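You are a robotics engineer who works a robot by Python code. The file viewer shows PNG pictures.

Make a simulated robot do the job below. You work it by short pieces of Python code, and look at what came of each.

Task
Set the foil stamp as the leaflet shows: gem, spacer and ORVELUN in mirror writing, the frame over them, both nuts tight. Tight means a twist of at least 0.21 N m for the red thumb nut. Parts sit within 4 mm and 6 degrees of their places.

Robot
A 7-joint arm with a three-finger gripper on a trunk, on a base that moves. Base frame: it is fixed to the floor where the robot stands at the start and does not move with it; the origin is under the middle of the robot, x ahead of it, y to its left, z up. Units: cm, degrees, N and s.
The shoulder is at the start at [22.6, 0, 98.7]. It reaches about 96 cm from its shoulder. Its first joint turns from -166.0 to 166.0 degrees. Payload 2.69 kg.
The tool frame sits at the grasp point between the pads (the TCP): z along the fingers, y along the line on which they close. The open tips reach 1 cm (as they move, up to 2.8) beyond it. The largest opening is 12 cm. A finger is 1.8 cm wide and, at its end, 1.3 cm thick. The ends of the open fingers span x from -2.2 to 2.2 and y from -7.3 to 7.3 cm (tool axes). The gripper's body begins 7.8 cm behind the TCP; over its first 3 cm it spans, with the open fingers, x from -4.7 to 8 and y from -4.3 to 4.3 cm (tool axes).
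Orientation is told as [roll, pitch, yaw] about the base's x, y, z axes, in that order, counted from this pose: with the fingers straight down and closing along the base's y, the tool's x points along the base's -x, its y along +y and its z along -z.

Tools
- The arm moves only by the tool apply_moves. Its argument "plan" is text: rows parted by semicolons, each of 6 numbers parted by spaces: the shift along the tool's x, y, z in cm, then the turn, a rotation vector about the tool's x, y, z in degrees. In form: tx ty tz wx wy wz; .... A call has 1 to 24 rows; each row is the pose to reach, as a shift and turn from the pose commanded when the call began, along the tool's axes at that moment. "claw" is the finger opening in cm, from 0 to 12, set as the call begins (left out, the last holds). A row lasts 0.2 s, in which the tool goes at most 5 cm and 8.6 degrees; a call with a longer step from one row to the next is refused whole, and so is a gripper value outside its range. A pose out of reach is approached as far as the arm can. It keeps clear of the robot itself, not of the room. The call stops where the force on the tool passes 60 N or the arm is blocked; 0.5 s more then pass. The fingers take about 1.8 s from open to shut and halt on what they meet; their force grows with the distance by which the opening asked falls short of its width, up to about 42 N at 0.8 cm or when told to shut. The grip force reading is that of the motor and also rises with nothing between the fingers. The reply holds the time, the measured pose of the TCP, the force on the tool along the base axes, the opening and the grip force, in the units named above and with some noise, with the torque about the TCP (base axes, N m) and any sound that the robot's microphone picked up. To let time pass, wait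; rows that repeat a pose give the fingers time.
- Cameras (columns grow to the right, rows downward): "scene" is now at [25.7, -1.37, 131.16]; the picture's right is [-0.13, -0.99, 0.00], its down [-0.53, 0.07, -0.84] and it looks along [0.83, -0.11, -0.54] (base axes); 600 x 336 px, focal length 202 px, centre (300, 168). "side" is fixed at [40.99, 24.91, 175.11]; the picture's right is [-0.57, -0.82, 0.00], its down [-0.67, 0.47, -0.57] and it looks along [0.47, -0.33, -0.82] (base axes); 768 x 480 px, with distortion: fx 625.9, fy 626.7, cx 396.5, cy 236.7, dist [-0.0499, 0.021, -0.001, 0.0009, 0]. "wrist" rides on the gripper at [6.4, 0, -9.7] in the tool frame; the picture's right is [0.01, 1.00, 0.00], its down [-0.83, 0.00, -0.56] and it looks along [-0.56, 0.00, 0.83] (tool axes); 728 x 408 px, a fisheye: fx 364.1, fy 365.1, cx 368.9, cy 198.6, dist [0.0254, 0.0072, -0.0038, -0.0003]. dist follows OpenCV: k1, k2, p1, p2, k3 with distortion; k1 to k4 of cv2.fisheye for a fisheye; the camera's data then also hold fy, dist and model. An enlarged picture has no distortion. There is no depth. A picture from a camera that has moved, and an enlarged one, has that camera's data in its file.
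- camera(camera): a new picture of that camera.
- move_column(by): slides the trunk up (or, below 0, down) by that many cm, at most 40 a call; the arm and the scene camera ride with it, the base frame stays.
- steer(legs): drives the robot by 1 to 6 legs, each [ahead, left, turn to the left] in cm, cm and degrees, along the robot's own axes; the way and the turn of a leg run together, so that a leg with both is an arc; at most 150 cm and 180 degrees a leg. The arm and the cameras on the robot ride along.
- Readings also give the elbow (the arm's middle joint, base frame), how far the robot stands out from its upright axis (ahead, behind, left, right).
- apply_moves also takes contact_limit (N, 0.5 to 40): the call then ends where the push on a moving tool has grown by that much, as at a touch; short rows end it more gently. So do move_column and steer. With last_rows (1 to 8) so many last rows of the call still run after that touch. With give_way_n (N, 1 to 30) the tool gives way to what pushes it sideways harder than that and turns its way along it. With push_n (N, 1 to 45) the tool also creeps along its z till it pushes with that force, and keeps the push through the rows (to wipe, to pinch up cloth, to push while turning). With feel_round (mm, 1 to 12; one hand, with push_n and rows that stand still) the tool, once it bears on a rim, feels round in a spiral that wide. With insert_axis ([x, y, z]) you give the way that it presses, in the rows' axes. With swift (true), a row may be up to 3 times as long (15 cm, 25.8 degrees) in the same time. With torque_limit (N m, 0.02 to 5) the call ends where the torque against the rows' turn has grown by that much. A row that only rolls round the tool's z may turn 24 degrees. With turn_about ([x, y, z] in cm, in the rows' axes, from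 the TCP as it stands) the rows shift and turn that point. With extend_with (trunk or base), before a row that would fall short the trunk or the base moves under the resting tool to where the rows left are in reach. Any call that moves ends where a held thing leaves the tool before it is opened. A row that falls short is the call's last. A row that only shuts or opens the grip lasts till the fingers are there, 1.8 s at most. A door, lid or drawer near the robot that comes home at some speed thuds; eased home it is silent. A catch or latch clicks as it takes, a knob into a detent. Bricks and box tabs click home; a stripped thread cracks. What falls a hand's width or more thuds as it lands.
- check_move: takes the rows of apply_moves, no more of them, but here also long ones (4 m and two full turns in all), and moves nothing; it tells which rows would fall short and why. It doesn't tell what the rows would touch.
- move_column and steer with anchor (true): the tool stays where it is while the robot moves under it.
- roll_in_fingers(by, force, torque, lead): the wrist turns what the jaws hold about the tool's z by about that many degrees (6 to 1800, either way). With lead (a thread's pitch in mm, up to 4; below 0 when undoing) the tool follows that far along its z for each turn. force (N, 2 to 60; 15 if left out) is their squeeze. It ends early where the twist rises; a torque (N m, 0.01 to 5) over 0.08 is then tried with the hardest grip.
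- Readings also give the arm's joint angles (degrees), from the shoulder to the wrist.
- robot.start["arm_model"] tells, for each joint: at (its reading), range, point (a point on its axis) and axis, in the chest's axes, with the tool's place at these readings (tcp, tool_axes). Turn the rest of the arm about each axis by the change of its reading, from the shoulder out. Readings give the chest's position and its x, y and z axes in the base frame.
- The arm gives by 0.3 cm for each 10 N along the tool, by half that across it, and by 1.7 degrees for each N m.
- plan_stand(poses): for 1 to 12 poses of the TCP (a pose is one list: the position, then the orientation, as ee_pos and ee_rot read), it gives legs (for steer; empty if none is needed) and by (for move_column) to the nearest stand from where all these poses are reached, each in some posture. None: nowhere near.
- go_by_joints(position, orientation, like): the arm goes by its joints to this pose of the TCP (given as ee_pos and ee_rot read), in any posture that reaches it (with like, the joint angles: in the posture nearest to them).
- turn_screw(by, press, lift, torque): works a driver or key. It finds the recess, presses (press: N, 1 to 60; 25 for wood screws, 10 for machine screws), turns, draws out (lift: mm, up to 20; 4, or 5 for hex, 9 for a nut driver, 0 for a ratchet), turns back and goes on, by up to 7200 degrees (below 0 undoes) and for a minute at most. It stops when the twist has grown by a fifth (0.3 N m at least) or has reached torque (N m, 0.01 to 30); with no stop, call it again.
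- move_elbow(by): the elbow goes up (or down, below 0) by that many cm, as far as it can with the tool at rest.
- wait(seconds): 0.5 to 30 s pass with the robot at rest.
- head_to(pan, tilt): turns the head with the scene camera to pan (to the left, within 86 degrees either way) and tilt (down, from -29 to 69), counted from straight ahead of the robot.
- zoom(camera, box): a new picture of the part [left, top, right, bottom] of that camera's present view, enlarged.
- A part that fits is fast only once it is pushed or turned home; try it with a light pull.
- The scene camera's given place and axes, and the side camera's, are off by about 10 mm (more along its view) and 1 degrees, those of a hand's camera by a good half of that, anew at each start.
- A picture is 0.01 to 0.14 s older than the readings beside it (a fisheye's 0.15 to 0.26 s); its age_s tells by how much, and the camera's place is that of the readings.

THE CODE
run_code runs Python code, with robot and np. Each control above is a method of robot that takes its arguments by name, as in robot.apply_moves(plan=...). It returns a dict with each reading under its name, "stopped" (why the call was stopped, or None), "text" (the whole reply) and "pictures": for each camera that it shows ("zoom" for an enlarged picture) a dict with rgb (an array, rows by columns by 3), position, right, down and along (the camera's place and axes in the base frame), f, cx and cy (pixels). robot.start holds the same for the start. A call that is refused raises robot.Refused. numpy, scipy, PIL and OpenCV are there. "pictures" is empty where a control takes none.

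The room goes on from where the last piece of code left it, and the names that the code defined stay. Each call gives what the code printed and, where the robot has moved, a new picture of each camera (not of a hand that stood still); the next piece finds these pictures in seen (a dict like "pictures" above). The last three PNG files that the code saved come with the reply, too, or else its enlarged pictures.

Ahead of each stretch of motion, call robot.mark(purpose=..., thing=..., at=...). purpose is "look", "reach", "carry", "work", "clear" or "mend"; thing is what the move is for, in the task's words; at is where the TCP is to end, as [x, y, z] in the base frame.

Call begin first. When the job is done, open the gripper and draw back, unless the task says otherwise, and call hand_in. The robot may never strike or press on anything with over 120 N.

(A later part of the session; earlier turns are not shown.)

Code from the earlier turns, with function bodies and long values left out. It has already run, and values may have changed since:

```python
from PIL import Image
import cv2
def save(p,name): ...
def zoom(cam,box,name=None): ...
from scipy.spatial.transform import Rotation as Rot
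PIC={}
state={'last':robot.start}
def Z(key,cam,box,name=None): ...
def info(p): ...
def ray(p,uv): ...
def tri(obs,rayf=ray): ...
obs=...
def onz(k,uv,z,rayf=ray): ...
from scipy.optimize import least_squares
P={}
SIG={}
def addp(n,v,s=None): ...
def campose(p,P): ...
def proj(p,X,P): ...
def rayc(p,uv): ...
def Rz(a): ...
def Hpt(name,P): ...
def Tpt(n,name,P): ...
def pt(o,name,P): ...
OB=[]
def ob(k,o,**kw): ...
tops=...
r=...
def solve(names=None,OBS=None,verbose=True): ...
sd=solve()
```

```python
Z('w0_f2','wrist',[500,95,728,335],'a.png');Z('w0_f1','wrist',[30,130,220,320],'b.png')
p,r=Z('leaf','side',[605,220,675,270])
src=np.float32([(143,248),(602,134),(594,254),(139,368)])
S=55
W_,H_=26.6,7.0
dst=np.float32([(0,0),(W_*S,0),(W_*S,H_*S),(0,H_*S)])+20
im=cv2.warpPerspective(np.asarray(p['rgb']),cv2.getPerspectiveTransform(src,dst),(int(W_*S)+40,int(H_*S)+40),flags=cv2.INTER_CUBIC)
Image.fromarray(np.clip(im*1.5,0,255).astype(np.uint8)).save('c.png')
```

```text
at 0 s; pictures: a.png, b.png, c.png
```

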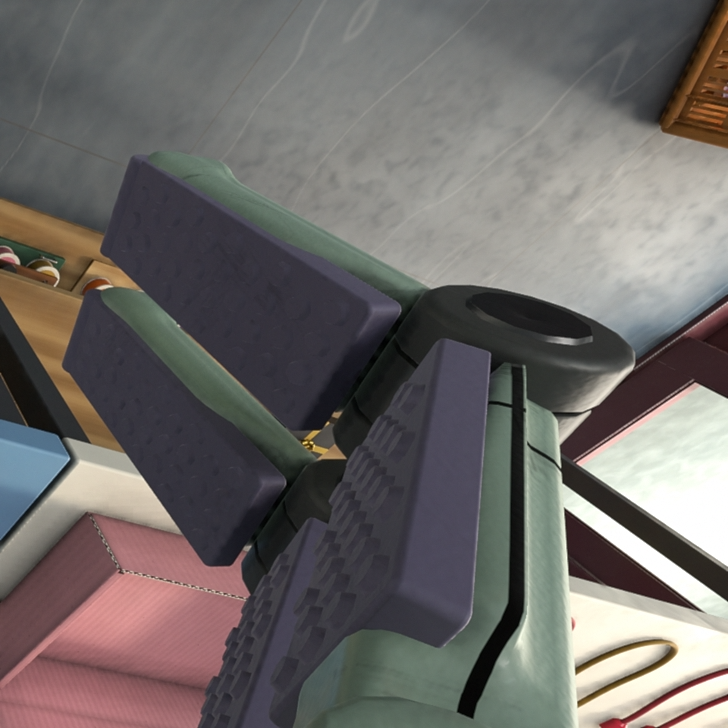

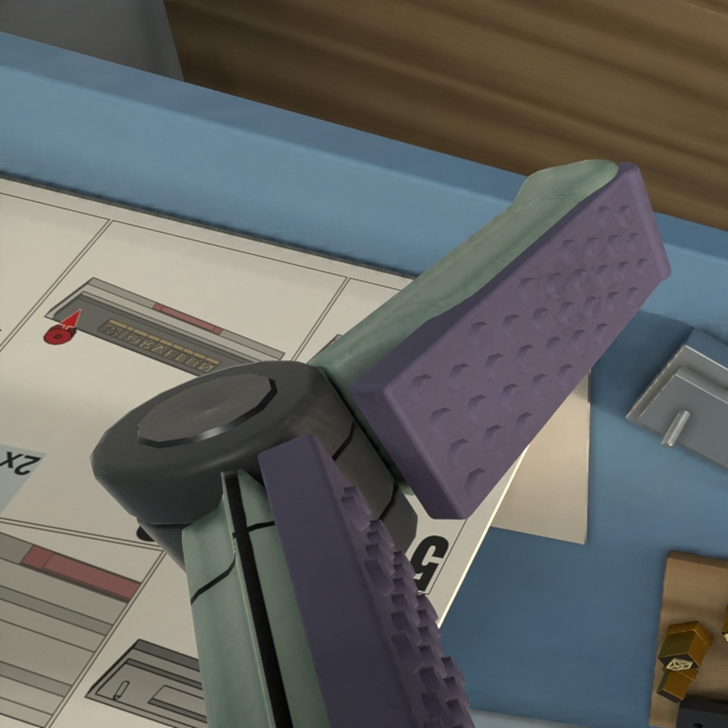

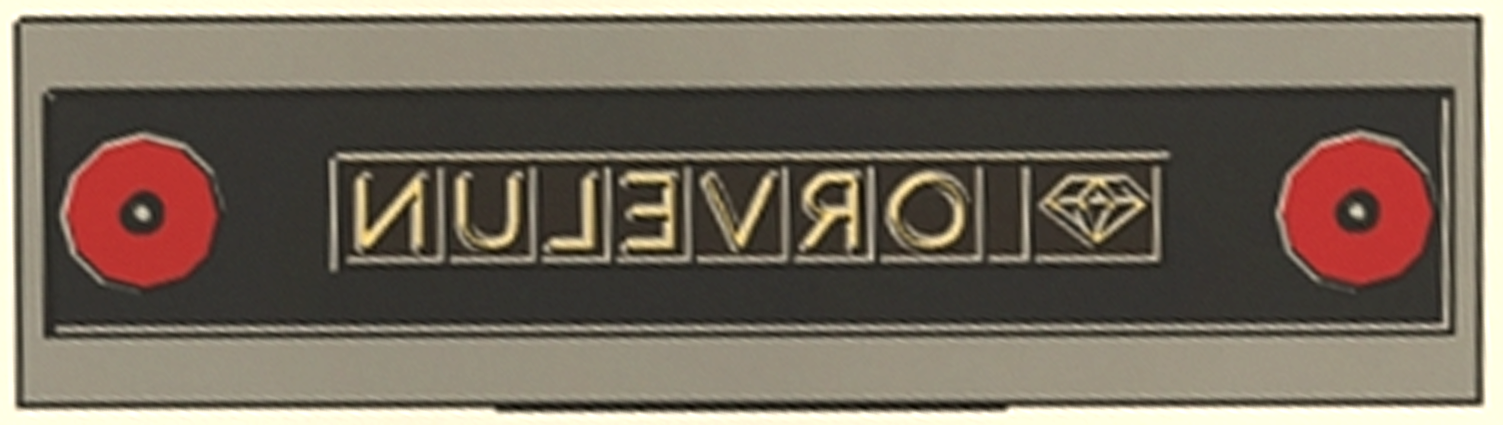

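```python
R0=np.diag([-1.,1,-1])
def Rtool(rpy): return Rot.from_euler('xyz',rpy,degrees=True).as_matrix()@R0
LOG=[]
def upd(r,quiet=False):
    state['last']=r; state['n']=state.get('n',0)+1; LOG.append({k:v for k,v in r.items() if k!='pictures'})
    if not quiet: print(r['text'])
    return r
nT=np.array([.944,-.329]);tT=np.array([.329,.944])
def nt(X): return np.array([X[:2]@nT,X[:2]@tT,X[2]])
print('leaf BL',nt(tri([('s0_all',(393,304)),('c0_all',(260,150))],rayc)[0]),'TR',nt(tri([('s0_all',(660,53)),('c0_all',(487,28))],rayc)[0]))
print('table FL',nt(tri([('s0_all',(48,440)),('c0_all',(45,139)),('w0_all',(498,366))],rayc)[0]))
robot.mark(purpose='reach',thing='gem',at=[102,-9.5,85])
r=upd(robot.steer(legs=[[36.9,38.4,-12]]))
```

```text
leaf BL [71.906 17.187 81.081] TR [ 86.806 -24.387 106.803]
table FL [65.329 66.628 81.201]
t: 3.6
ee_pos: [97.39, 39.43, 105.21]
ee_rot: [0.0, 0.0, -12.2]
contact_force: [0.1, 0.5, 0.6]
moment: [-0.01, -0.05, 0.01]
finger_gap: 12.02
finger_force: 0.0
joint angles: [37.2, 118.0, -59.4, 110.0, -51.9, 105.2, -94.1]
elbow: [85.26, 7.42, 117.04]
trunk travel left (down, up): [-56.4, 4.9]
robot x, y, heading: [40.38, 33.94, -12.4]
stands out: [59.0, 30.6, 30.6, 30.6]
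chest position: [53.02, 31.18, 98.74]
chest axes: [[0.9768, -0.214, 0.0003], [0.214, 0.9768, 0.0002], [-0.0003, -0.0001, 1.0]]
head pan, tilt: [-7.7, 32.6]
at 4 s; pictures: scene, wrist, side
```

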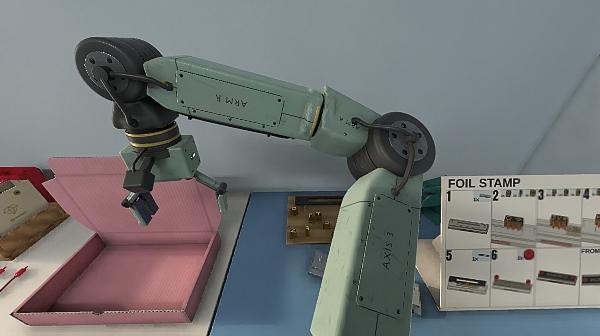

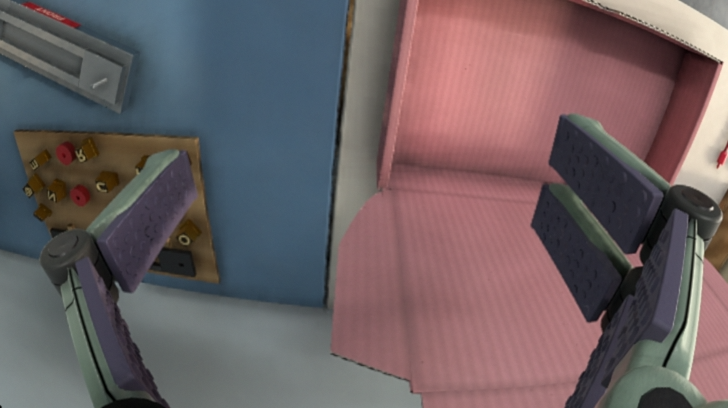

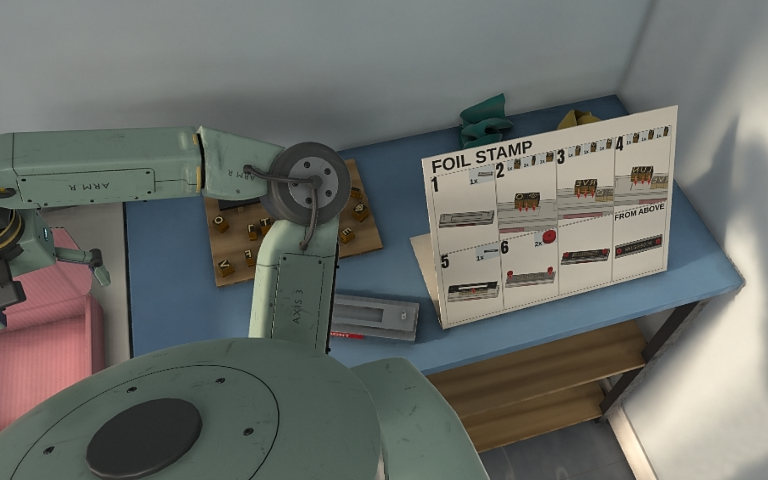

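```python
for i in range(4):
    r=robot.camera(camera='wrist'); p=r['pictures']['wrist']; print(r['text'],p['position'],p['along'],p['right'])
p,r=Z('w1_hold','wrist',[0,0,145,120],'a.png');print(info(p))
p,r=Z('w1_tray','wrist',[10,120,225,290],'b.png');print(info(p))
p,r=Z('c1','scene',[275,185,375,285],'c.png');print(info(p))
print(robot.check_move(plan='0 -30 5 0 0 30')['text'])
```

```text
taken [ 91.32  40.79 114.96] [ 0.544 -0.115 -0.831] [0.208 0.978 0.001]
taken [ 91.32  40.79 114.96] [ 0.544 -0.115 -0.831] [0.208 0.978 0.001]
taken [ 91.32  40.79 114.96] [ 0.544 -0.115 -0.831] [0.208 0.978 0.001]
taken [ 91.32  40.79 114.96] [ 0.544 -0.115 -0.831] [0.208 0.978 0.001]
{'position': array([ 91.32,  40.79, 114.96]), 'right': array([0.208, 0.978, 0.001]), 'down': array([ 0.813, -0.173,  0.556]), 'along': array([ 0.544, -0.115, -0.831]), 'f': 678.4, 'cx': 1208.6, 'cy': 772.5, 'age_s': 0.211, 'rgb': (728, 728, 3), 'cam': 'wrist', 'box': [0, 0, 145, 120], 'ee_pos': array([ 97.39,  39.43, 105.21]), 'ee_rot': array([  0. ,   0. , -12.2])}
{'position': array([ 91.32,  40.79, 114.96]), 'right': array([0.208, 0.978, 0.001]), 'down': array([ 0.813, -0.173,  0.556]), 'along': array([ 0.544, -0.115, -0.831]), 'f': 687.0, 'cx': 1013.0, 'cy': 345.0, 'age_s': 0.211, 'rgb': (728, 728, 3), 'cam': 'wrist', 'box': [10, 120, 225, 290], 'ee_pos': array([ 97.39,  39.43, 105.21]), 'ee_rot': array([  0. ,   0. , -12.2])}
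{'position': array([ 65.52,  27.09, 131.17]), 'right': array([-0.343, -0.939, -0.   ]), 'down': array([-0.506,  0.185, -0.842]), 'along': array([ 0.791, -0.289, -0.539]), 'f': 676.9, 'cx': 216.0, 'cy': -57.1, 'age_s': 0.036, 'rgb': (336, 600, 3), 'cam': 'scene', 'box': [275, 185, 375, 285], 'ee_pos': array([ 97.39,  39.43, 105.21]), 'ee_rot': array([  0. ,   0. , -12.2])}
every row is in reach
at 4 s; pictures: scene, wrist, side, a.png, b.png, c.png
```

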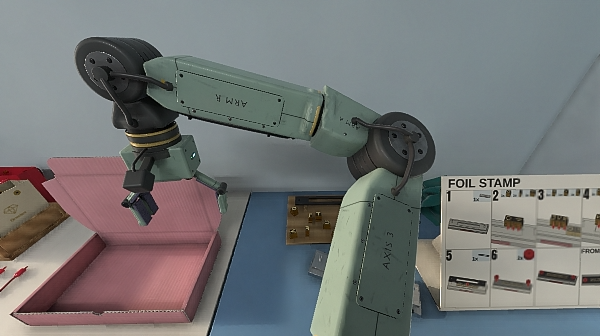

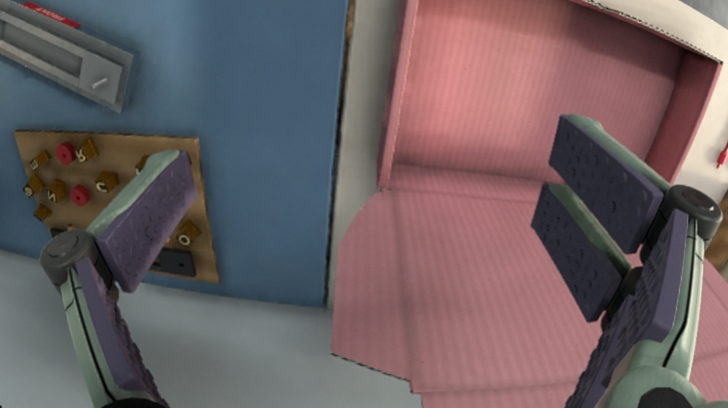

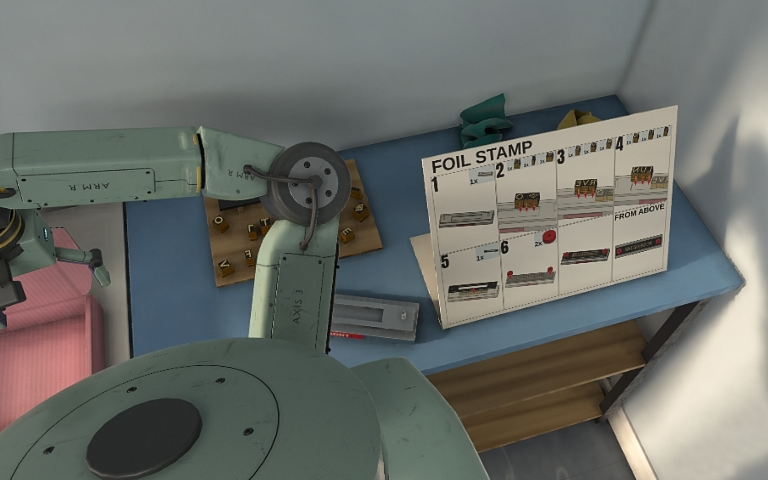

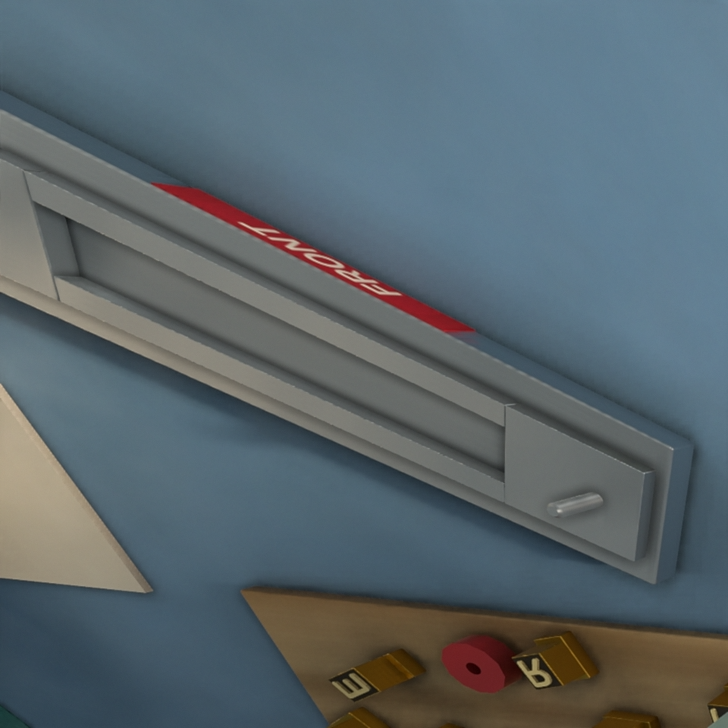

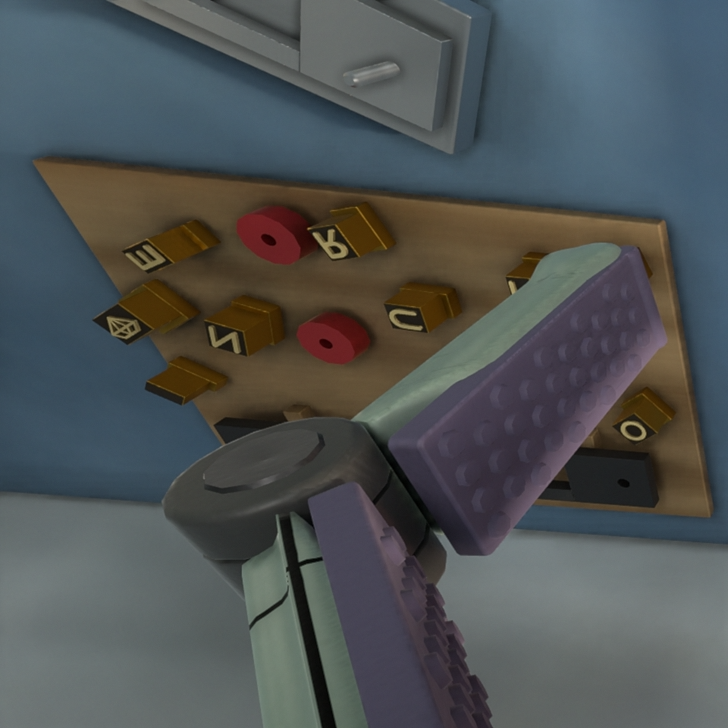

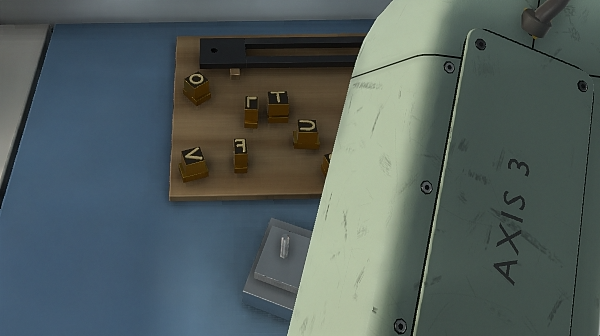

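```python
def addst(s,st=0.04,sr=0.08):
    for i in range(3): addp(f'{s}_t{i}',0,st); addp(f'{s}_r{i}',0,sr)
addst('S0',0.15,0.15);addst('S1')
for k in PIC:
    if k.startswith('w0'): PIC[k]['st']='S0'
    if k.startswith('w1'): PIC[k]['st']='S1'
ob('w1_hold','H',bt_FL=(674,448),bt_BL=(658,584),bb_FL=(693,446),pt_FL=(643,472),pt_BL=(637,561),mt_FL=(505,405),st_BL=(505,483),mt_BL=(505,502),st_FR=(33,202),st_BR=(53,275),sb_FR=(66,217),sb_BR=(81,275),mt_BR=(60,302),mt_FR=(24,172),ut_L=(552,510))
ob('w1_tray','H',bt_BL=(452,154),pt_BL=(434,131),pt_FL=(443,40),ut_L=(349,78))
ob('w1_tray','free',nut1=(268,240),nut2=(325,343),frL=(623,482),trayFR=(32,161),trayFL=(660,221))
ob('w1_tray','gem',t_C=(123,324));ob('w1_tray','N',t_C=(226,338));ob('w1_tray','O',t_C=(634,430));ob('w1_tray','U',t_C=(406,318));ob('w1_tray','E',t_C=(147,255));ob('w1_tray','R',t_C=(333,242));ob('w1_tray','sp',t_C=(167,392))
ob('c1','free',frL=(213,49),trayFL=(170,196));ob('c1','H',ut_L=(284,238),bt_BL=(271,218),bt_FL=(243,291))
for n,uv in dict(O=(196,80),L=(251,102),TT=(277,98),U=(307,126),F=(241,146),V=(192,155)).items(): ob('c1',n,t_C=uv)
sd=solve()
print(', '.join(f'{n}={P[n]:.2f}±{sd[n]:.2f}' for n in P))
for k in ['w0_hold','w1_hold']:
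    p=PIC[k];R=Rtool(p['ee_rot']);print(R.T@(p['position']-p['ee_pos']),(R.T@np.array([p['right'],p['down'],p['along']]).T).T.round(4).tolist())
print('leaf BL',nt(tri([('s0_all',(393,304)),('c0_all',(260,150))],rayc)[0]),'TR',nt(tri([('s0_all',(660,53)),('c0_all',(487,28))],rayc)[0]))
PIC['c1_full']=dict(seen['scene'],cam='scene')
X,e=tri([('s0_all',(370,113)),('c1_full',(441,176))],rayc);print('leaf TL',X,nt(X),e); LTL=X
X,e=tri([('s0_all',(393,304)),('c1_full',(441,308))],rayc);print('leaf BL',X,nt(X),e); LBL=X
X,e=tri([('s0_all',(33,156)),('c1',(54,25))],rayc);print('table BL',X,nt(X),e)
```

```text
s0_b rms 1.01 [('H', 'bb_FL', [-2.1, -2.5])]
s0_c rms 0.61 []
w0_hold rms 1.21 [('H', 'ut_R', [0.8, 2.6]), ('H', 'bb_FR', [2.6, -1.9])]
c0 rms 1.13 [('H', 'bt_FR', [-1.5, 3.2]), ('E', 't_C', [-1.0, -3.2])]
s0_A rms 0.94 [('L', 't_FR', [0.2, 2.6])]
s0_a rms 0.55 []
s0_B rms 0.76 []
w0_tray rms 0.73 []
s0_tray rms 0.43 []
w1_hold rms 2.66 [('H', 'bt_BL', [-2.8, -0.6]), ('H', 'bb_FL', [2.3, -3.0]), ('H', 'sb_FR', [-2.0, -12.4]), ('H', 'sb_BR', [2.5, 2.3])]
w1_tray rms 1.02 []
c1 rms 0.7 []
side_t0=0.39±0.48, side_r0=-0.48±0.16, side_t1=0.46±0.47, side_r1=-0.10±0.13, side_t2=-0.44±0.53, side_r2=-0.46±0.12, scene_t0=-0.70±0.46, scene_r0=0.67±0.21, scene_t1=0.45±0.49, scene_r1=-0.71±0.17, scene_t2=-1.82±0.50, scene_r2=0.22±0.17, wrist_t0=-0.24±0.42, wrist_r0=0.47±0.13, wrist_t1=0.42±0.45, wrist_r1=0.46±0.14, wrist_t2=0.43±0.46, wrist_r2=0.17±0.15, H_x=85.39±0.40, H_y=5.07±0.38, H_z=83.01±0.48, H_a=-131.67±0.14, H_bl=12.96±0.03, H_bw=3.42±0.01, H_pl=12.47±0.03, H_pw=2.17±0.01, H_sl=7.29±0.02, H_sw=1.24±0.01, H_ph=0.81±0.02, H_bh=1.59±0.04, H_st=10.79±0.03, H_sh=2.40±0.02, T_z=81.37±0.49, T_h=2.26±0.02, T_d=1.75±0.01, T_fd=2.33±0.01, T_fh=0.73±0.02, sp_dh=-0.00±0.02, O_x=112.98±0.39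, O_y=13.63±0.38, O_a=-163.12±0.92, O_w=1.73±0.04, L_x=108.10±0.39, L_y=9.55±0.37, L_a=65.72±0.96, L_w=1.27±0.03, U_x=103.57±0.39, U_y=5.76±0.37, U_a=-23.39±0.62, U_w=1.60±0.04, F_x=103.45±0.40, F_y=12.52±0.38, F_a=-108.26±0.88, F_w=1.13±0.03, R_x=99.06±0.39, R_y=5.16±0.37, R_a=-95.24±0.94, R_w=1.38±0.04, V_x=103.85±0.40, V_y=16.93±0.39, V_a=178.41±0.79, V_w=1.63±0.04, sp_x=105.04±0.37, sp_y=-10.69±0.35, sp_a=-52.47±0.40, sp_w=0.76±0.02, gem_x=100.78±0.37, gem_y=-8.93±0.35, gem_a=-76.13±0.29, gem_w=2.24±0.01, N_x=102.65±0.37, N_y=-4.39±0.36, N_a=-126.05±0.35, N_w=1.76±0.01, E_x=97.74±0.38, E_y=-4.27±0.36, E_a=7.66±1.03, E_w=1.31±0.04, TT_x=107.88±0.39, TT_y=6.84±0.37, TT_a=-109.79±0.78, TT_w=1.93±0.03, nut1_x=98.40±0.39, nut1_y=1.26±0.37, nut1_z=82.82±0.49, nut2_x=104.31±0.38, nut2_y=-0.47±0.36, nut2_z=82.89±0.49, frL_x=117.35±0.40, frL_y=10.16±0.38, frL_z=82.99±0.50, frR_x=110.28±0.39, frR_y=-10.20±0.35, frR_z=83.04±0.51, trayFL_x=102.15±0.42, trayFL_y=19.75±0.39, trayFL_z=81.28±0.49, trayFR_x=92.72±0.38, trayFR_y=-8.60±0.36, trayFR_z=81.22±0.49, S0_t0=-0.09±0.10, S0_r0=-0.06±0.11, S0_t1=-0.38±0.10, S0_r1=0.07±0.10, S0_t2=0.16±0.11, S0_r2=0.11±0.10, S1_t0=0.01±0.04, S1_r0=0.02±0.08, S1_t1=0.01±0.04, S1_r1=-0.01±0.07, S1_t2=-0.01±0.04, S1_r2=-0.03±0.08
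[ 6.263  0.119 -9.711] [[0.008, 1.0, -0.0018], [-0.8323, 0.0057, -0.5544], [-0.5544, 0.006, 0.8323]]
[ 6.22   0.047 -9.75 ] [[0.0036, 0.9999, -0.0007], [-0.831, 0.0026, -0.5564], [-0.5563, 0.0026, 0.831]]
leaf BL [72.281 16.88  80.689] TR [ 87.278 -24.889 106.855]
leaf TL [ 88.308 -12.969 106.472] [ 87.63   16.81  106.472] [0.06, 0.06]
leaf BL [73.895 -7.883 81.219] [72.35  16.869 81.219] [0.2, 0.2]
table BL [130.843  25.824  80.629] [115.02   67.425  80.629] [0.04, 0.04]
at 4 s; pictures: none, as the robot has not moved
```

```python
OB[:]=[o for o in OB if not (o[0]=='w1_hold' and o[2] in('sb_FR',))]
from scipy.interpolate import PchipInterpolator
AM=robot.start['arm_model']
def fk(q,r=None):
    r=r or state['last']
    T=np.eye(4);pts=[];axs=[]
    for i in range(7):
        p=np.array(AM['point'][i]);a=np.array(AM['axis'][i])
        pts.append(T[:3,:3]@p+T[:3,3]);axs.append(T[:3,:3]@a)
        M=np.eye(4);M[:3,:3]=Rot.from_rotvec(a/np.linalg.norm(a)*np.radians(q[i]-AM['at'][i])).as_matrix();M[:3,3]=p-M[:3,:3]@p;T=T@M
    C=np.array(r['chest axes']).T;c=np.array(r['chest position'])
    return np.array(pts)@C.T+c,np.array(axs)@C.T,C@(T[:3,:3]@np.array(AM['tcp'])+T[:3,3])+c,C@T[:3,:3]@np.array(AM['tool_axes']).T
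def leafclear():
    pts,_,tcp,_=fk(state['last']['joint angles'])
    E=np.r_[np.linspace(LBL,LTL,30),np.linspace(LTL,LTL+np.r_[-42*tT,0],40)]
    f=lambda a,b:round(float(np.linalg.norm(np.linspace(a,b,40)[:,None]-E[None],axis=2).min()),1)
    return dict(upper=f(pts[1],pts[3]),fore=f(pts[3],pts[5]),hand=f(pts[5],tcp))
# commanded pose, tracked
CMD={'p':np.array(state['last']['ee_pos'],float),'R':Rtool([0,0,-12.25]),'yaw':-12.25}
def rows_for(poses):
    out=[]
    for p,R in poses:
        out.append(np.r_[CMD['R'].T@(p-CMD['p']),Rot.from_matrix(CMD['R'].T@R).as_rotvec(degrees=True)])
    return '; '.join(' '.join(f'{v:.4f}' for v in r) for r in out)
def run(poses,yaw=None,quiet=False,**kw):
    r=robot.apply_moves(plan=rows_for(poses),**kw); upd(r,quiet)
    if r['stopped']:
        print('STOPPED:',r['stopped']); CMD['p']=np.array(r['ee_pos'],float); CMD['R']=Rtool(r['ee_rot'])
        y=r['ee_rot'][2]; ref=CMD['yaw'] if yaw is None else (yaw+CMD['yaw'])/2; CMD['yaw']=y+360*round((ref-y)/360)
    else:
        CMD['p'],CMD['R']=np.array(poses[-1][0]),poses[-1][1]
        if yaw is not None: CMD['yaw']=yaw
    return r
def path(way,vmax=3.8,wmax=8.2,nmin=3,blend=3.0):
    # way: list of (x,y,z,yaw); corners rounded; eased speed
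    W=np.array([np.r_[CMD['p'],CMD['yaw']]]+[np.array(w,float) for w in way])
    pts=[W[0]]
    for i in range(1,len(W)-1):
        a,b=W[i-1]-W[i],W[i+1]-W[i]; la,lb=np.linalg.norm(a[:3]),np.linalg.norm(b[:3])
        A=W[i]+a*min(.5,blend/max(la,1e-6));B=W[i]+b*min(.5,blend/max(lb,1e-6))
        for t in np.linspace(0,1,12): pts.append((1-t)**2*A+2*t*(1-t)*W[i]+t*t*B)
    pts.append(W[-1]);pts=np.array(pts);d=np.diff(pts,axis=0)
    s=np.r_[0,np.cumsum(np.maximum(np.linalg.norm(d[:,:3],axis=1)/vmax,np.abs(d[:,3])/wmax)+1e-9)]
    n=nmin
    while True:
        v=np.minimum(1,np.minimum((np.arange(n)+.7)/2.2,(np.arange(n)[::-1]+.6)/2.8))
        if v.sum()>=s[-1]: break
        n+=1
    ss=np.cumsum(v)/v.sum()*s[-1]
    return np.array([np.interp(ss,s,pts[:,j]) for j in range(4)]).T
TILT={'R':np.eye(3)}
def go(way,claw=None,quiet=False,hold=0,pk={},**kw):
    Q=path(way,**pk)
    if hold: Q=np.r_[Q,[Q[-1]]*hold]
    nc=int(np.ceil(len(Q)/24))
    if abs(Q[-1,3]-CMD['yaw'])>175: nc=max(nc,2)
    for i,q in enumerate(np.array_split(Q,nc)):
        k=dict(kw)
        if claw is not None and i==0: k['claw']=claw
        r=run([(w[:3],Rtool([0,0,w[3]])@TILT['R']) for w in q],yaw=q[-1,3],quiet=quiet or i<nc-1,**k)
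        if r['stopped']: break
    return r
robot.mark(purpose='reach',thing='gem',at=[100.8,-8.9,85.3])
r=go([(96.5,17,100,-50)],claw=3.6)
print(leafclear())
```

```text
t: 5.8
ee_pos: [96.55, 17.07, 100.02]
ee_rot: [0.2, 0.2, -49.9]
contact_force: [0.1, 0.0, -0.1]
moment: [-0.01, -0.01, -0.01]
finger_gap: 3.66
finger_force: 0.1
joint angles: [72.4, 110.2, -61.0, 117.0, -57.8, 104.2, -88.3]
elbow: [69.16, -3.56, 112.76]
joints allow a turn about the tool's z of: [30.0, -90.0]
trunk travel left (down, up): [-56.4, 4.9]
robot x, y, heading: [40.41, 33.96, -12.4]
stands out: [63.2, 30.6, 30.6, 37.8]
chest position: [53.12, 31.31, 98.71]
chest axes: [[0.9768, -0.214, -0.0001], [0.214, 0.9768, -0.0001], [0.0001, 0.0001, 1.0]]
head pan, tilt: [-7.7, 32.6]
{'upper': 21.6, 'fore': 21.0, 'hand': 31.2}
at 6 s; pictures: scene, wrist, side
```

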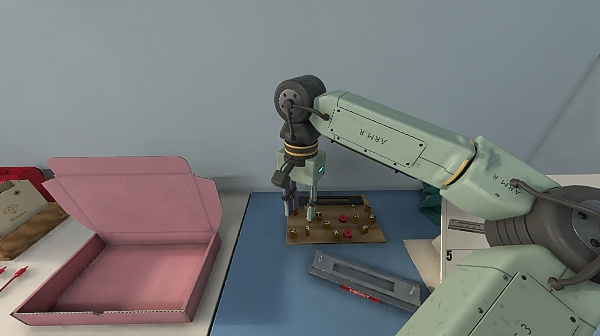

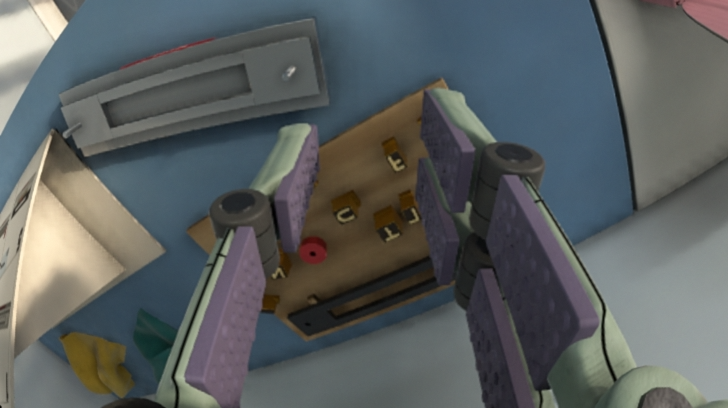

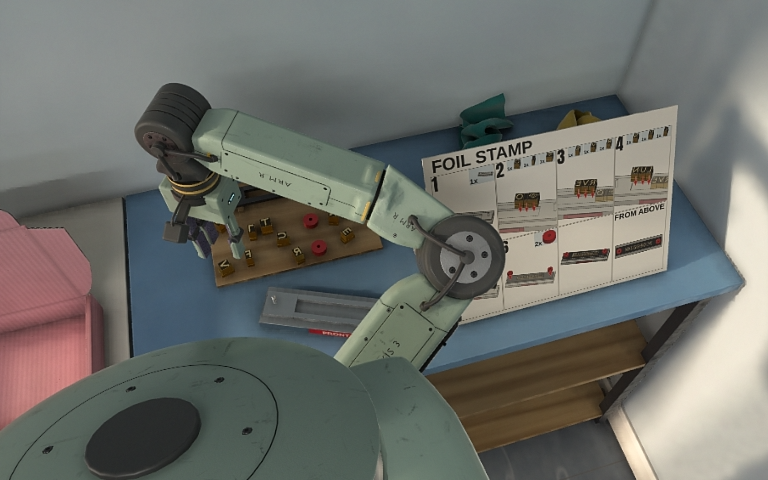

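```python
from scipy.ndimage import map_coordinates, gaussian_filter1d
TYPES=['gem','sp','O','R','V','E','L','U','N','F','TT']
def station():
    s='Q%d'%state['n']
    if s+'_t0' not in P: addst(s)
    return s
def fullpic(cam):
    pics=state['last']['pictures']
    if cam not in pics: pics[cam]=robot.camera(camera=cam)['pictures'][cam]
    return dict(pics[cam],cam=cam,ee_pos=np.array(state['last']['ee_pos']))
def projraw(cam,X):
    p=fullpic(cam);o,R=campose(p,P);q=(np.atleast_2d(X)-o)@R
    K=np.array([[p['f'],0,p['cx']],[0,p.get('fy',p['f']),p['cy']],[0,0,1.]])
    if cam=='wrist': return cv2.fisheye.projectPoints(q[:,None,:].copy(),np.zeros(3),np.zeros(3),K,np.array(p['dist'],float))[0][:,0]
    return cv2.projectPoints(q,np.zeros(3),np.zeros(3),K,np.array(p.get('dist',np.zeros(5)),float))[0][:,0]
SZ={'wrist':(728,408),'side':(768,480),'scene':(600,336)}
def ZZ(key,cam,box,name=None):
    p,_=Z(key,cam,[int(round(b)) for b in box],name); p['gap']=state['last']['finger_gap']; p['cmd']=(CMD['p'].copy(),CMD['R'].copy())
    if cam=='wrist': p['st']=station()
    return p
def ZX(key,cam,X,m=6,name=None,mins=None):
    uv=projraw(cam,X);lo=uv.min(0)-m;hi=uv.max(0)+m;c=(lo+hi)/2
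    h=np.maximum((hi-lo)/2,mins or {'wrist':45,'side':30,'scene':22}[cam]);lo=np.maximum(c-h,0);hi=np.minimum(c+h,SZ[cam])
    return ZZ(key,cam,[*lo,*hi],name)
ring=[('BL','BR'),('BR','FR'),('FR','FL'),('FL','BL')];CS=['BL','BR','FR','FL']
def boxedges(t,b): return [(f'{t}_{a}',f'{t}_{c}') for a,c in ring]+[(f'{t}_{c}',f'{b}_{c}') for c in CS]
EDG={'H':boxedges('bt','bb')+boxedges('pt','pb')+boxedges('st','sb')[:4],'T':boxedges('t','s')+boxedges('f','b')}
def edges_of(o): return EDG.get(o.split('#')[0],EDG['T'])
def mkbox(o,t,b):
    a=pt(o,b+'_FL',P);return a,np.array([pt(o,b+'_FR',P)-a,pt(o,b+'_BL',P)-a,pt(o,t+'_FL',P)-a]).T
def boxes_of(o):
    if o.split('#')[0] in('H','FRM'):
        B=[mkbox(o,'bt','bb')] if o[0]=='H' else []
        a,M=mkbox(o,'pt','pb');a2,M2=mkbox(o,'st','sb');f=np.linalg.solve(M,a2-a)
        for lo,hi in [((0,0),(f[0],1)),((1-f[0],0),(1,1)),((0,0),(1,f[1])),((0,1-f[1]),(1,1))]:
            B.append((a+M@[lo[0],lo[1],0],M*[hi[0]-lo[0],hi[1]-lo[1],1]))
        return B
    return [mkbox(o,'t','s'),mkbox(o,'f','b')]
def fingerboxes(p):
    R=Rtool(p['ee_rot']);g=p.get('gap',12)/2;B=[]
    for lo,hi in [((-1.0,-g-1.7,-2),(1.0,-g+.05,2.85)),((-1.3,-g-3.2,-9),(1.3,-g+.05,-1.2)),((-2.3,g-.05,-2),(2.3,g+1.7,2.85)),((-2.6,g-.05,-9),(2.6,g+3.2,-1.2))]:
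        B.append((p['ee_pos']+R@lo,R*(np.array(hi)-lo)))
    return B
def visible(o,X,B):
    vis=np.ones(len(X),bool);d=o-X;d/=np.linalg.norm(d,axis=1)[:,None]
    for a,M in B:
        Mi=np.linalg.inv(M);s=(X-a)@Mi.T;e=d@Mi.T;e[np.abs(e)<1e-9]=1e-9;eps=.004/np.linalg.norm(M,axis=0)
        t0=(eps-s)/e;t1=(1-eps-s)/e;tn=np.minimum(t0,t1).max(1);tf=np.maximum(t0,t1).min(1)
        vis&=~((tf>tn)&(tf>0))
    return vis
def nutboxes(): return [(pt('free',n,P)-[1.4,1.4,1.4],np.diag([2.8,2.8,1.4])) for n in ('nut1','nut2')]
EO={}
def find_edges(k,objs,rad=6,occ=None,thr=1.6,fing=True,skip=()):
    p=PIC[k];img=np.asarray(p['rgb'],float);h,w=img.shape[:2];o,_=campose(p,P)
    B=sum([boxes_of(x) for x in set(list(objs)+list(occ or []))],[])+(fingerboxes(p) if fing else [])+nutboxes()
    out=[]
    for ob_ in objs:
        for a,b in edges_of(ob_):
            if (ob_,a,b) in skip or (a,b) in skip: continue
            A,Bp=pt(ob_,a,P),pt(ob_,b,P);ua,ub=proj(p,[A,Bp],P);L=np.linalg.norm(ub-ua)
            if L<12: continue
            nrm=np.array([-(ub-ua)[1],(ub-ua)[0]])/L;ns=int(np.clip(L/40,1,5))
            for j in range(ns):
                t=.1+.8*(j+np.linspace(0,1,16))/ns;X=A+np.outer(t,Bp-A);uv=proj(p,X,P)
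                ok=visible(o,X,B)&(uv[:,0]>rad+2)&(uv[:,0]<w-rad-3)&(uv[:,1]>rad+2)&(uv[:,1]<h-rad-3)
                if ok.sum()<13: continue
                uv=uv[ok];s=np.arange(-rad-2,rad+2.01,.25);G=uv[:,None]+s[None,:,None]*nrm-0.5
                pr=np.stack([map_coordinates(img[...,c],[G[...,1],G[...,0]],order=1).mean(0) for c in range(3)],1)
                g=np.linalg.norm(gaussian_filter1d(pr,4.5,axis=0,order=1,mode='nearest'),axis=1)*4
                pk=[i for i in range(8,len(s)-8) if g[i]>=g[i-1] and g[i]>g[i+1] and g[i]>thr]
                if not pk: continue
                i=max(pk,key=lambda i:g[i]*np.exp(-.5*(s[i]/(rad*.7))**2))
                m=(np.abs(s-s[i])<3.6);wg=np.maximum(g[m]-.4*g[i],0);sc=(s[m]*wg).sum()/wg.sum()
                out.append((ob_,a,b,uv.mean(0)+sc*nrm))
    EO[k]=out;return out
def overlay(k,objs,name=None,occ=None,fing=True,gain=1.0,sc=1):
    p=PIC[k];im=np.clip(np.asarray(p['rgb'])*gain,0,255).astype(np.uint8).copy();o,_=campose(p,P)
    if sc!=1: im=cv2.resize(im,None,fx=sc,fy=sc,interpolation=cv2.INTER_CUBIC)
    B=sum([boxes_of(x) for x in set(list(objs)+list(occ or []))],[])+(fingerboxes(p) if fing else [])
    for ob_ in objs:
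        for a,b in edges_of(ob_):
            A,Bp=pt(ob_,a,P),pt(ob_,b,P);L=np.linalg.norm(np.diff(proj(p,[A,Bp],P),axis=0))
            X=np.linspace(A,Bp,int(np.clip(L*sc/3,3,600)));uv=proj(p,X,P)[visible(o,X,B)]*sc
            for u,v in np.floor(uv).astype(int):
                if 0<=u<im.shape[1] and 0<=v<im.shape[0]: im[v,u]=(0,255,255)
    for e in EO.get(k,[]): cv2.circle(im,tuple(np.floor(e[3]*sc).astype(int).tolist()),1,(255,0,0),-1)
    if name: Image.fromarray(im).save(name)
    return im
def corners(o): return np.array([pt(o,n,P) for e in edges_of(o) for n in e])
ZZ('w2_hL','wrist',[190,10,335,125]);ZZ('w2_hR','wrist',[55,40,210,165]);ZZ('w2_t','wrist',[295,125,435,270]);ZZ('w2_fr','wrist',[280,230,445,345])
ZX('c2_h','scene',corners('H'),3);ZZ('c2_t','scene',[283,190,390,250]);ZZ('c2_f','scene',[262,160,350,225]);ZZ('s2_f','side',[155,190,275,270])
ZZ('w2_fing','wrist',[250,70,490,300])
Image.fromarray(np.hstack([overlay('w2_hR',['H']),overlay('w2_hL',['H'])])).save('a.png')
Image.fromarray(np.hstack([overlay('w2_t',TYPES),PIC['w2_fing']['rgb']])).save('b.png')
Image.fromarray(np.vstack([np.hstack([overlay('c2_h',['H']),overlay('c2_t',TYPES)]),np.hstack([PIC['c2_f']['rgb'],cv2.resize(np.asarray(PIC['s2_f']['rgb']),(600,375))[:336]])])).save('c.png')
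```

```text
at 6 s; pictures: a.png, b.png, c.png
```

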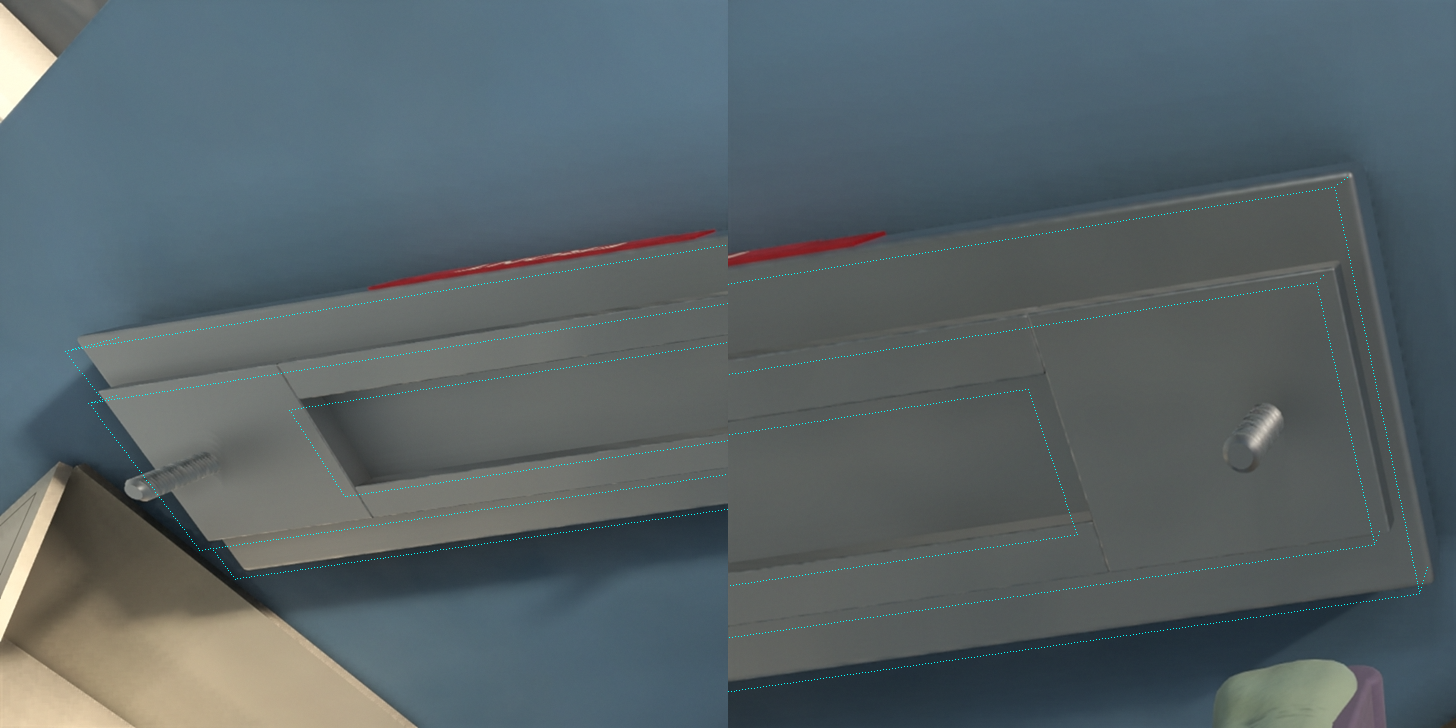

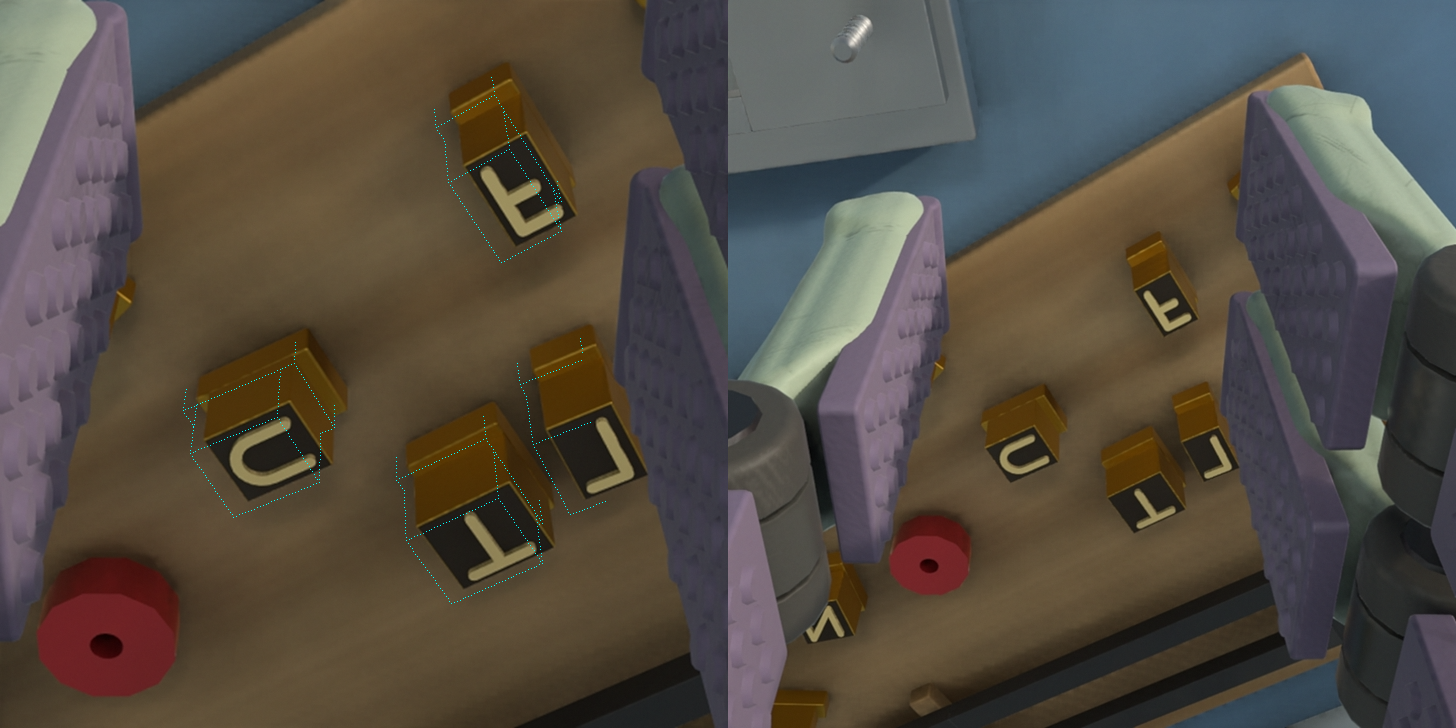

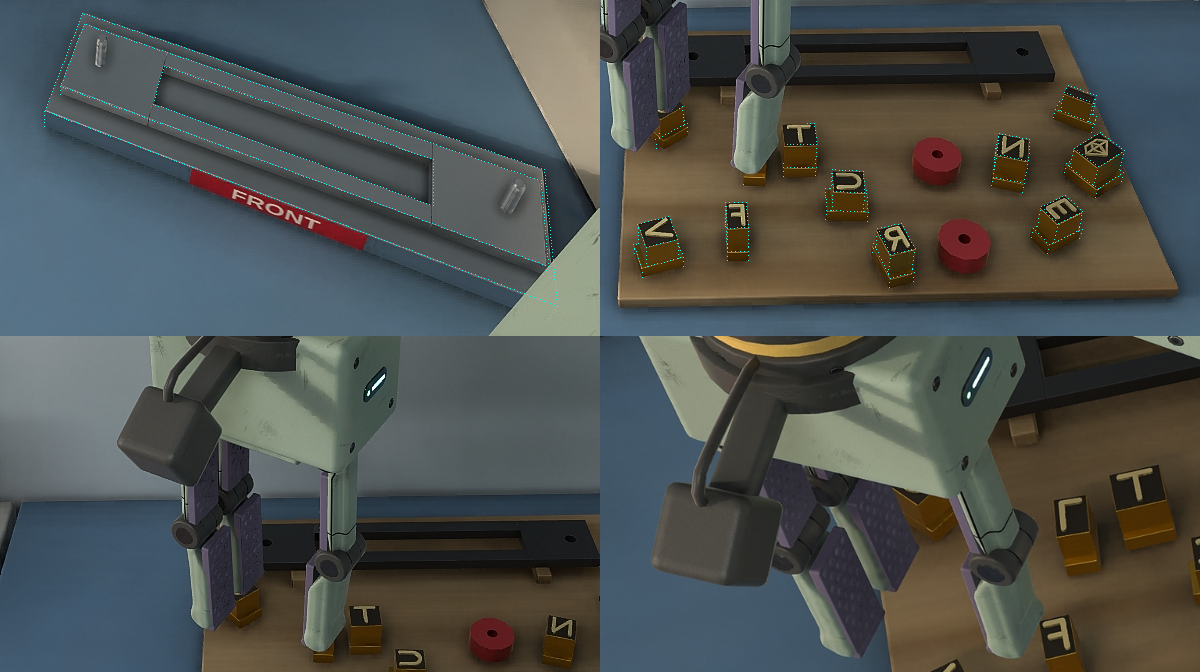

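```python
import math,time
def Rz(a):
    c,s=math.cos(math.radians(a)),math.sin(math.radians(a));return np.array([[c,-s,0],[s,c,0],[0,0,1.]])
class Track(dict):
    def __getitem__(s,k): s.used.add(k); return dict.__getitem__(s,k)
def solve2(free=None,keys=None,it=4,verbose=True,c=2.0):
    keys=keys or sorted(set(o[0] for o in OB)|set(k for k in EO if EO[k]))
    blocks=[];used=set()
    for k in keys:
        po=[o for o in OB if o[0]==k];eo=EO.get(k,[])
        nm=sorted(set((o[1],o[2]) for o in po)|set((e[0],e[1]) for e in eo)|set((e[0],e[2]) for e in eo))
        if not nm: continue
        ix={n:i for i,n in enumerate(nm)};T=Track(P);dep={}
        for i,n in enumerate(nm):
            T.used=set();pt(*n,T)
            for u in T.used: dep.setdefault(u,[]).append(i)
        T.used=set();campose(PIC[k],T)
        for u in T.used: dep.setdefault(u,[])
        used|=set(dep)
        blocks.append(dict(k=k,nm=nm,dep=dep,po=po,eo=eo,pi=[ix[o[1],o[2]] for o in po],pu=np.array([o[3] for o in po]).reshape(-1,2),ea=[ix[e[0],e[1]] for e in eo],eb=[ix[e[0],e[2]] for e in eo],eu=np.array([e[3] for e in eo]).reshape(-1,2)))
    names=[n for n in P if n in used and (free is None or free(n))];col={n:i for i,n in enumerate(names)}
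    def res(b,X):
        p=PIC[b['k']];uv=proj(p,X,P);a=uv[b['ea']];d=uv[b['eb']]-a;q=b['eu']-a
        return np.r_[(uv[b['pi']]-b['pu']).ravel()/1.5,(d[:,0]*q[:,1]-d[:,1]*q[:,0])/np.linalg.norm(d,axis=1)]/p.get('sig',1.0)
    for _ in range(it):
        H=np.eye(len(names))*1e-4;g=np.zeros(len(names))
        for b in blocks:
            X=np.array([pt(*n,P) for n in b['nm']]);r=res(b,X);b['r']=r;w=1/(1+(r/c)**2);ns=[n for n in b['dep'] if n in col]
            if not ns: continue
            J=np.zeros((len(r),len(ns)))
            for j,n in enumerate(ns):
                v=P[n];P[n]=v+1e-4;X2=X.copy()
                for i in b['dep'][n]: X2[i]=pt(*b['nm'][i],P)
                J[:,j]=(res(b,X2)-r)/1e-4;P[n]=v
            ii=[col[n] for n in ns];H[np.ix_(ii,ii)]+=J.T@(J*w[:,None]);g[ii]+=J.T@(w*r)
        for n,i in col.items():
            m,s=SIG[n]
            if s: H[i,i]+=1/s**2;g[i]+=(P[n]-m)/s**2
        dx=-np.linalg.solve(H,g)
        for n,i in col.items(): P[n]+=float(dx[i])
    if verbose: print('; '.join(f"{b['k']} n{len(b['r'])} med{np.median(np.abs(b['r'])):.2f}" for b in blocks))
    return dict(zip(names,np.sqrt(np.diag(np.linalg.inv(H)))))
def show(sd,pre): print(', '.join(f'{n}={P[n]:.3f}±{sd.get(n,0):.3f}' for n in P if n.startswith(tuple(pre))))
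ob('w2_hR','H',bt_FR=(77,338),pt_FR=(99,391),pt_BR=(209,541),bt_BR=(244,571),st_FR=(301,399),st_BR=(355,486),mt_FR=(277,366),mt_BR=(373,518),ut_R=(134,488),sb_BR=(377,477))
ob('w2_hL','H',bt_FL=(624,172),bt_BL=(705,582),pt_FL=(607,269),pt_BL=(662,531),st_FL=(317,373),st_BL=(363,520),mt_FL=(299,316),mt_BL=(381,572),ut_L=(512,454))
ob('w2_t','F',t_FR=(463,166),t_FL=(526,132),t_BL=(577,214),t_BR=(517,245))
ob('w2_t','U',t_FL=(204,437),t_BL=(290,402),t_BR=(331,468),t_FR=(247,502))
ob('w2_t','TT',t_FR=(417,526),t_FL=(510,482),t_BL=(553,548),t_BR=(464,589))
ob('w2_t','free',nut2=(106,646))
t0=time.time();sd=solve2();print(time.time()-t0)
for k in ['s0_A','s0_B','s0_a','w0_tray','w1_tray','w2_t']: find_edges(k,TYPES,rad=4)
find_edges('c2_t',['gem','sp','R','V','E','U','N','F','TT'],rad=3);find_edges('c2_h',['H'],rad=3)
for k in ['s0_b','s0_c','w0_hold','w1_hold','w2_hL','w2_hR']: find_edges(k,['H'],rad=4)
sd=solve2();print(time.time()-t0)
show(sd,['wrist','H_','T_','Q','S']);show(sd,[t+'_' for t in TYPES])
Image.fromarray(np.hstack([overlay('w2_hR',['H']),overlay('w2_hL',['H'])])).save('a.png')
Image.fromarray(np.hstack([overlay('w2_t',TYPES),overlay('w1_tray',TYPES)])).save('b.png')
Image.fromarray(np.hstack([overlay('s0_A',TYPES),overlay('s0_a',TYPES)])).save('c.png')
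for k in ['w0_hold','w1_hold','w2_t']:
    p=PIC[k];R=Rtool(p['ee_rot']);print(R.T@(p['position']-p['ee_pos']),(R.T@np.array([p['right'],p['down'],p['along']]).T).T.round(4).tolist())
```

```text
c0 n36 med0.42; c1 n22 med0.44; s0_A n64 med0.46; s0_B n8 med0.32; s0_a n56 med0.20; s0_b n26 med0.20; s0_c n26 med0.26; s0_tray n12 med0.24; w0_hold n34 med0.50; w0_tray n24 med0.33; w1_hold n28 med0.50; w1_tray n32 med0.46; w2_hL n18 med0.38; w2_hR n20 med0.65; w2_t n26 med0.26
0.2982029914855957
c0 n36 med0.40; c1 n22 med0.38; c2_h n41 med0.47; c2_t n74 med0.86; s0_A n150 med0.55; s0_B n89 med0.47; s0_a n112 med0.41; s0_b n55 med0.38; s0_c n54 med0.46; s0_tray n12 med0.13; w0_hold n78 med0.65; w0_tray n149 med0.42; w1_hold n66 med0.44; w1_tray n64 med0.58; w2_hL n42 med0.26; w2_hR n48 med0.43; w2_t n79 med0.41
2.526211738586426
wrist_t0=-0.212±0.102, wrist_r0=0.572±0.093, wrist_t1=0.785±0.242, wrist_r1=0.475±0.075, wrist_t2=0.677±0.347, wrist_r2=0.270±0.080, H_x=85.722±0.092, H_y=5.138±0.095, H_z=82.905±0.416, H_a=-131.859±0.070, H_bl=12.952±0.021, H_bw=3.446±0.007, H_pl=12.463±0.020, H_pw=2.164±0.005, H_sl=7.283±0.013, H_sw=1.260±0.005, H_ph=0.827±0.010, H_bh=1.538±0.040, H_st=10.776±0.021, H_sh=2.385±0.024, T_z=81.199±0.420, T_h=2.257±0.019, T_d=1.741±0.006, T_fd=2.352±0.008, T_fh=0.708±0.018, S0_t0=-0.050±0.090, S0_r0=-0.097±0.081, S0_t1=-0.248±0.071, S0_r1=-0.008±0.082, S0_t2=-0.036±0.070, S0_r2=-0.016±0.069, S1_t0=0.011±0.039, S1_r0=0.116±0.061, S1_t1=0.021±0.039, S1_r1=0.009±0.065, S1_t2=-0.049±0.035, S1_r2=-0.026±0.059, Q2_t0=-0.003±0.040, Q2_r0=-0.057±0.068, Q2_t1=-0.007±0.040, Q2_r1=0.045±0.064, Q2_t2=0.051±0.034, Q2_r2=0.032±0.057
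sp_dh=-0.009±0.018, O_x=113.361±0.114, O_y=13.605±0.103, O_a=-162.499±0.857, O_w=1.714±0.032, L_x=108.438±0.107, L_y=9.558±0.102, L_a=66.831±0.559, L_w=1.266±0.017, U_x=103.892±0.101, U_y=5.768±0.101, U_a=-22.295±0.391, U_w=1.547±0.014, F_x=103.792±0.104, F_y=12.549±0.098, F_a=-108.250±0.331, F_w=1.150±0.009, R_x=99.394±0.098, R_y=5.191±0.099, R_a=-93.303±0.494, R_w=1.423±0.015, V_x=104.244±0.106, V_y=16.944±0.098, V_a=177.337±0.634, V_w=1.643±0.029, sp_x=105.358±0.103, sp_y=-10.691±0.111, sp_a=-52.172±0.442, sp_w=0.759±0.014, gem_x=101.105±0.099, gem_y=-8.909±0.108, gem_a=-76.144±0.269, gem_w=2.256±0.011, N_x=102.986±0.100, N_y=-4.377±0.105, N_a=-126.335±0.294, N_w=1.755±0.009, E_x=98.087±0.097, E_y=-4.230±0.104, E_a=6.705±0.831, E_w=1.335±0.023, TT_x=108.183±0.105, TT_y=6.851±0.102, TT_a=-108.445±0.342, TT_w=1.955±0.011
[ 6.263  0.119 -9.711] [[0.008, 1.0, -0.0018], [-0.8323, 0.0057, -0.5544], [-0.5544, 0.006, 0.8323]]
[ 6.22   0.047 -9.75 ] [[0.0036, 0.9999, -0.0007], [-0.831, 0.0026, -0.5564], [-0.5563, 0.0026, 0.831]]
[ 6.382  0.241 -9.547] [[0.003, 1.0, -0.0006], [-0.8313, 0.0022, -0.5558], [-0.5558, 0.0023, 0.8313]]
at 6 s; pictures: a.png, b.png, c.png
```

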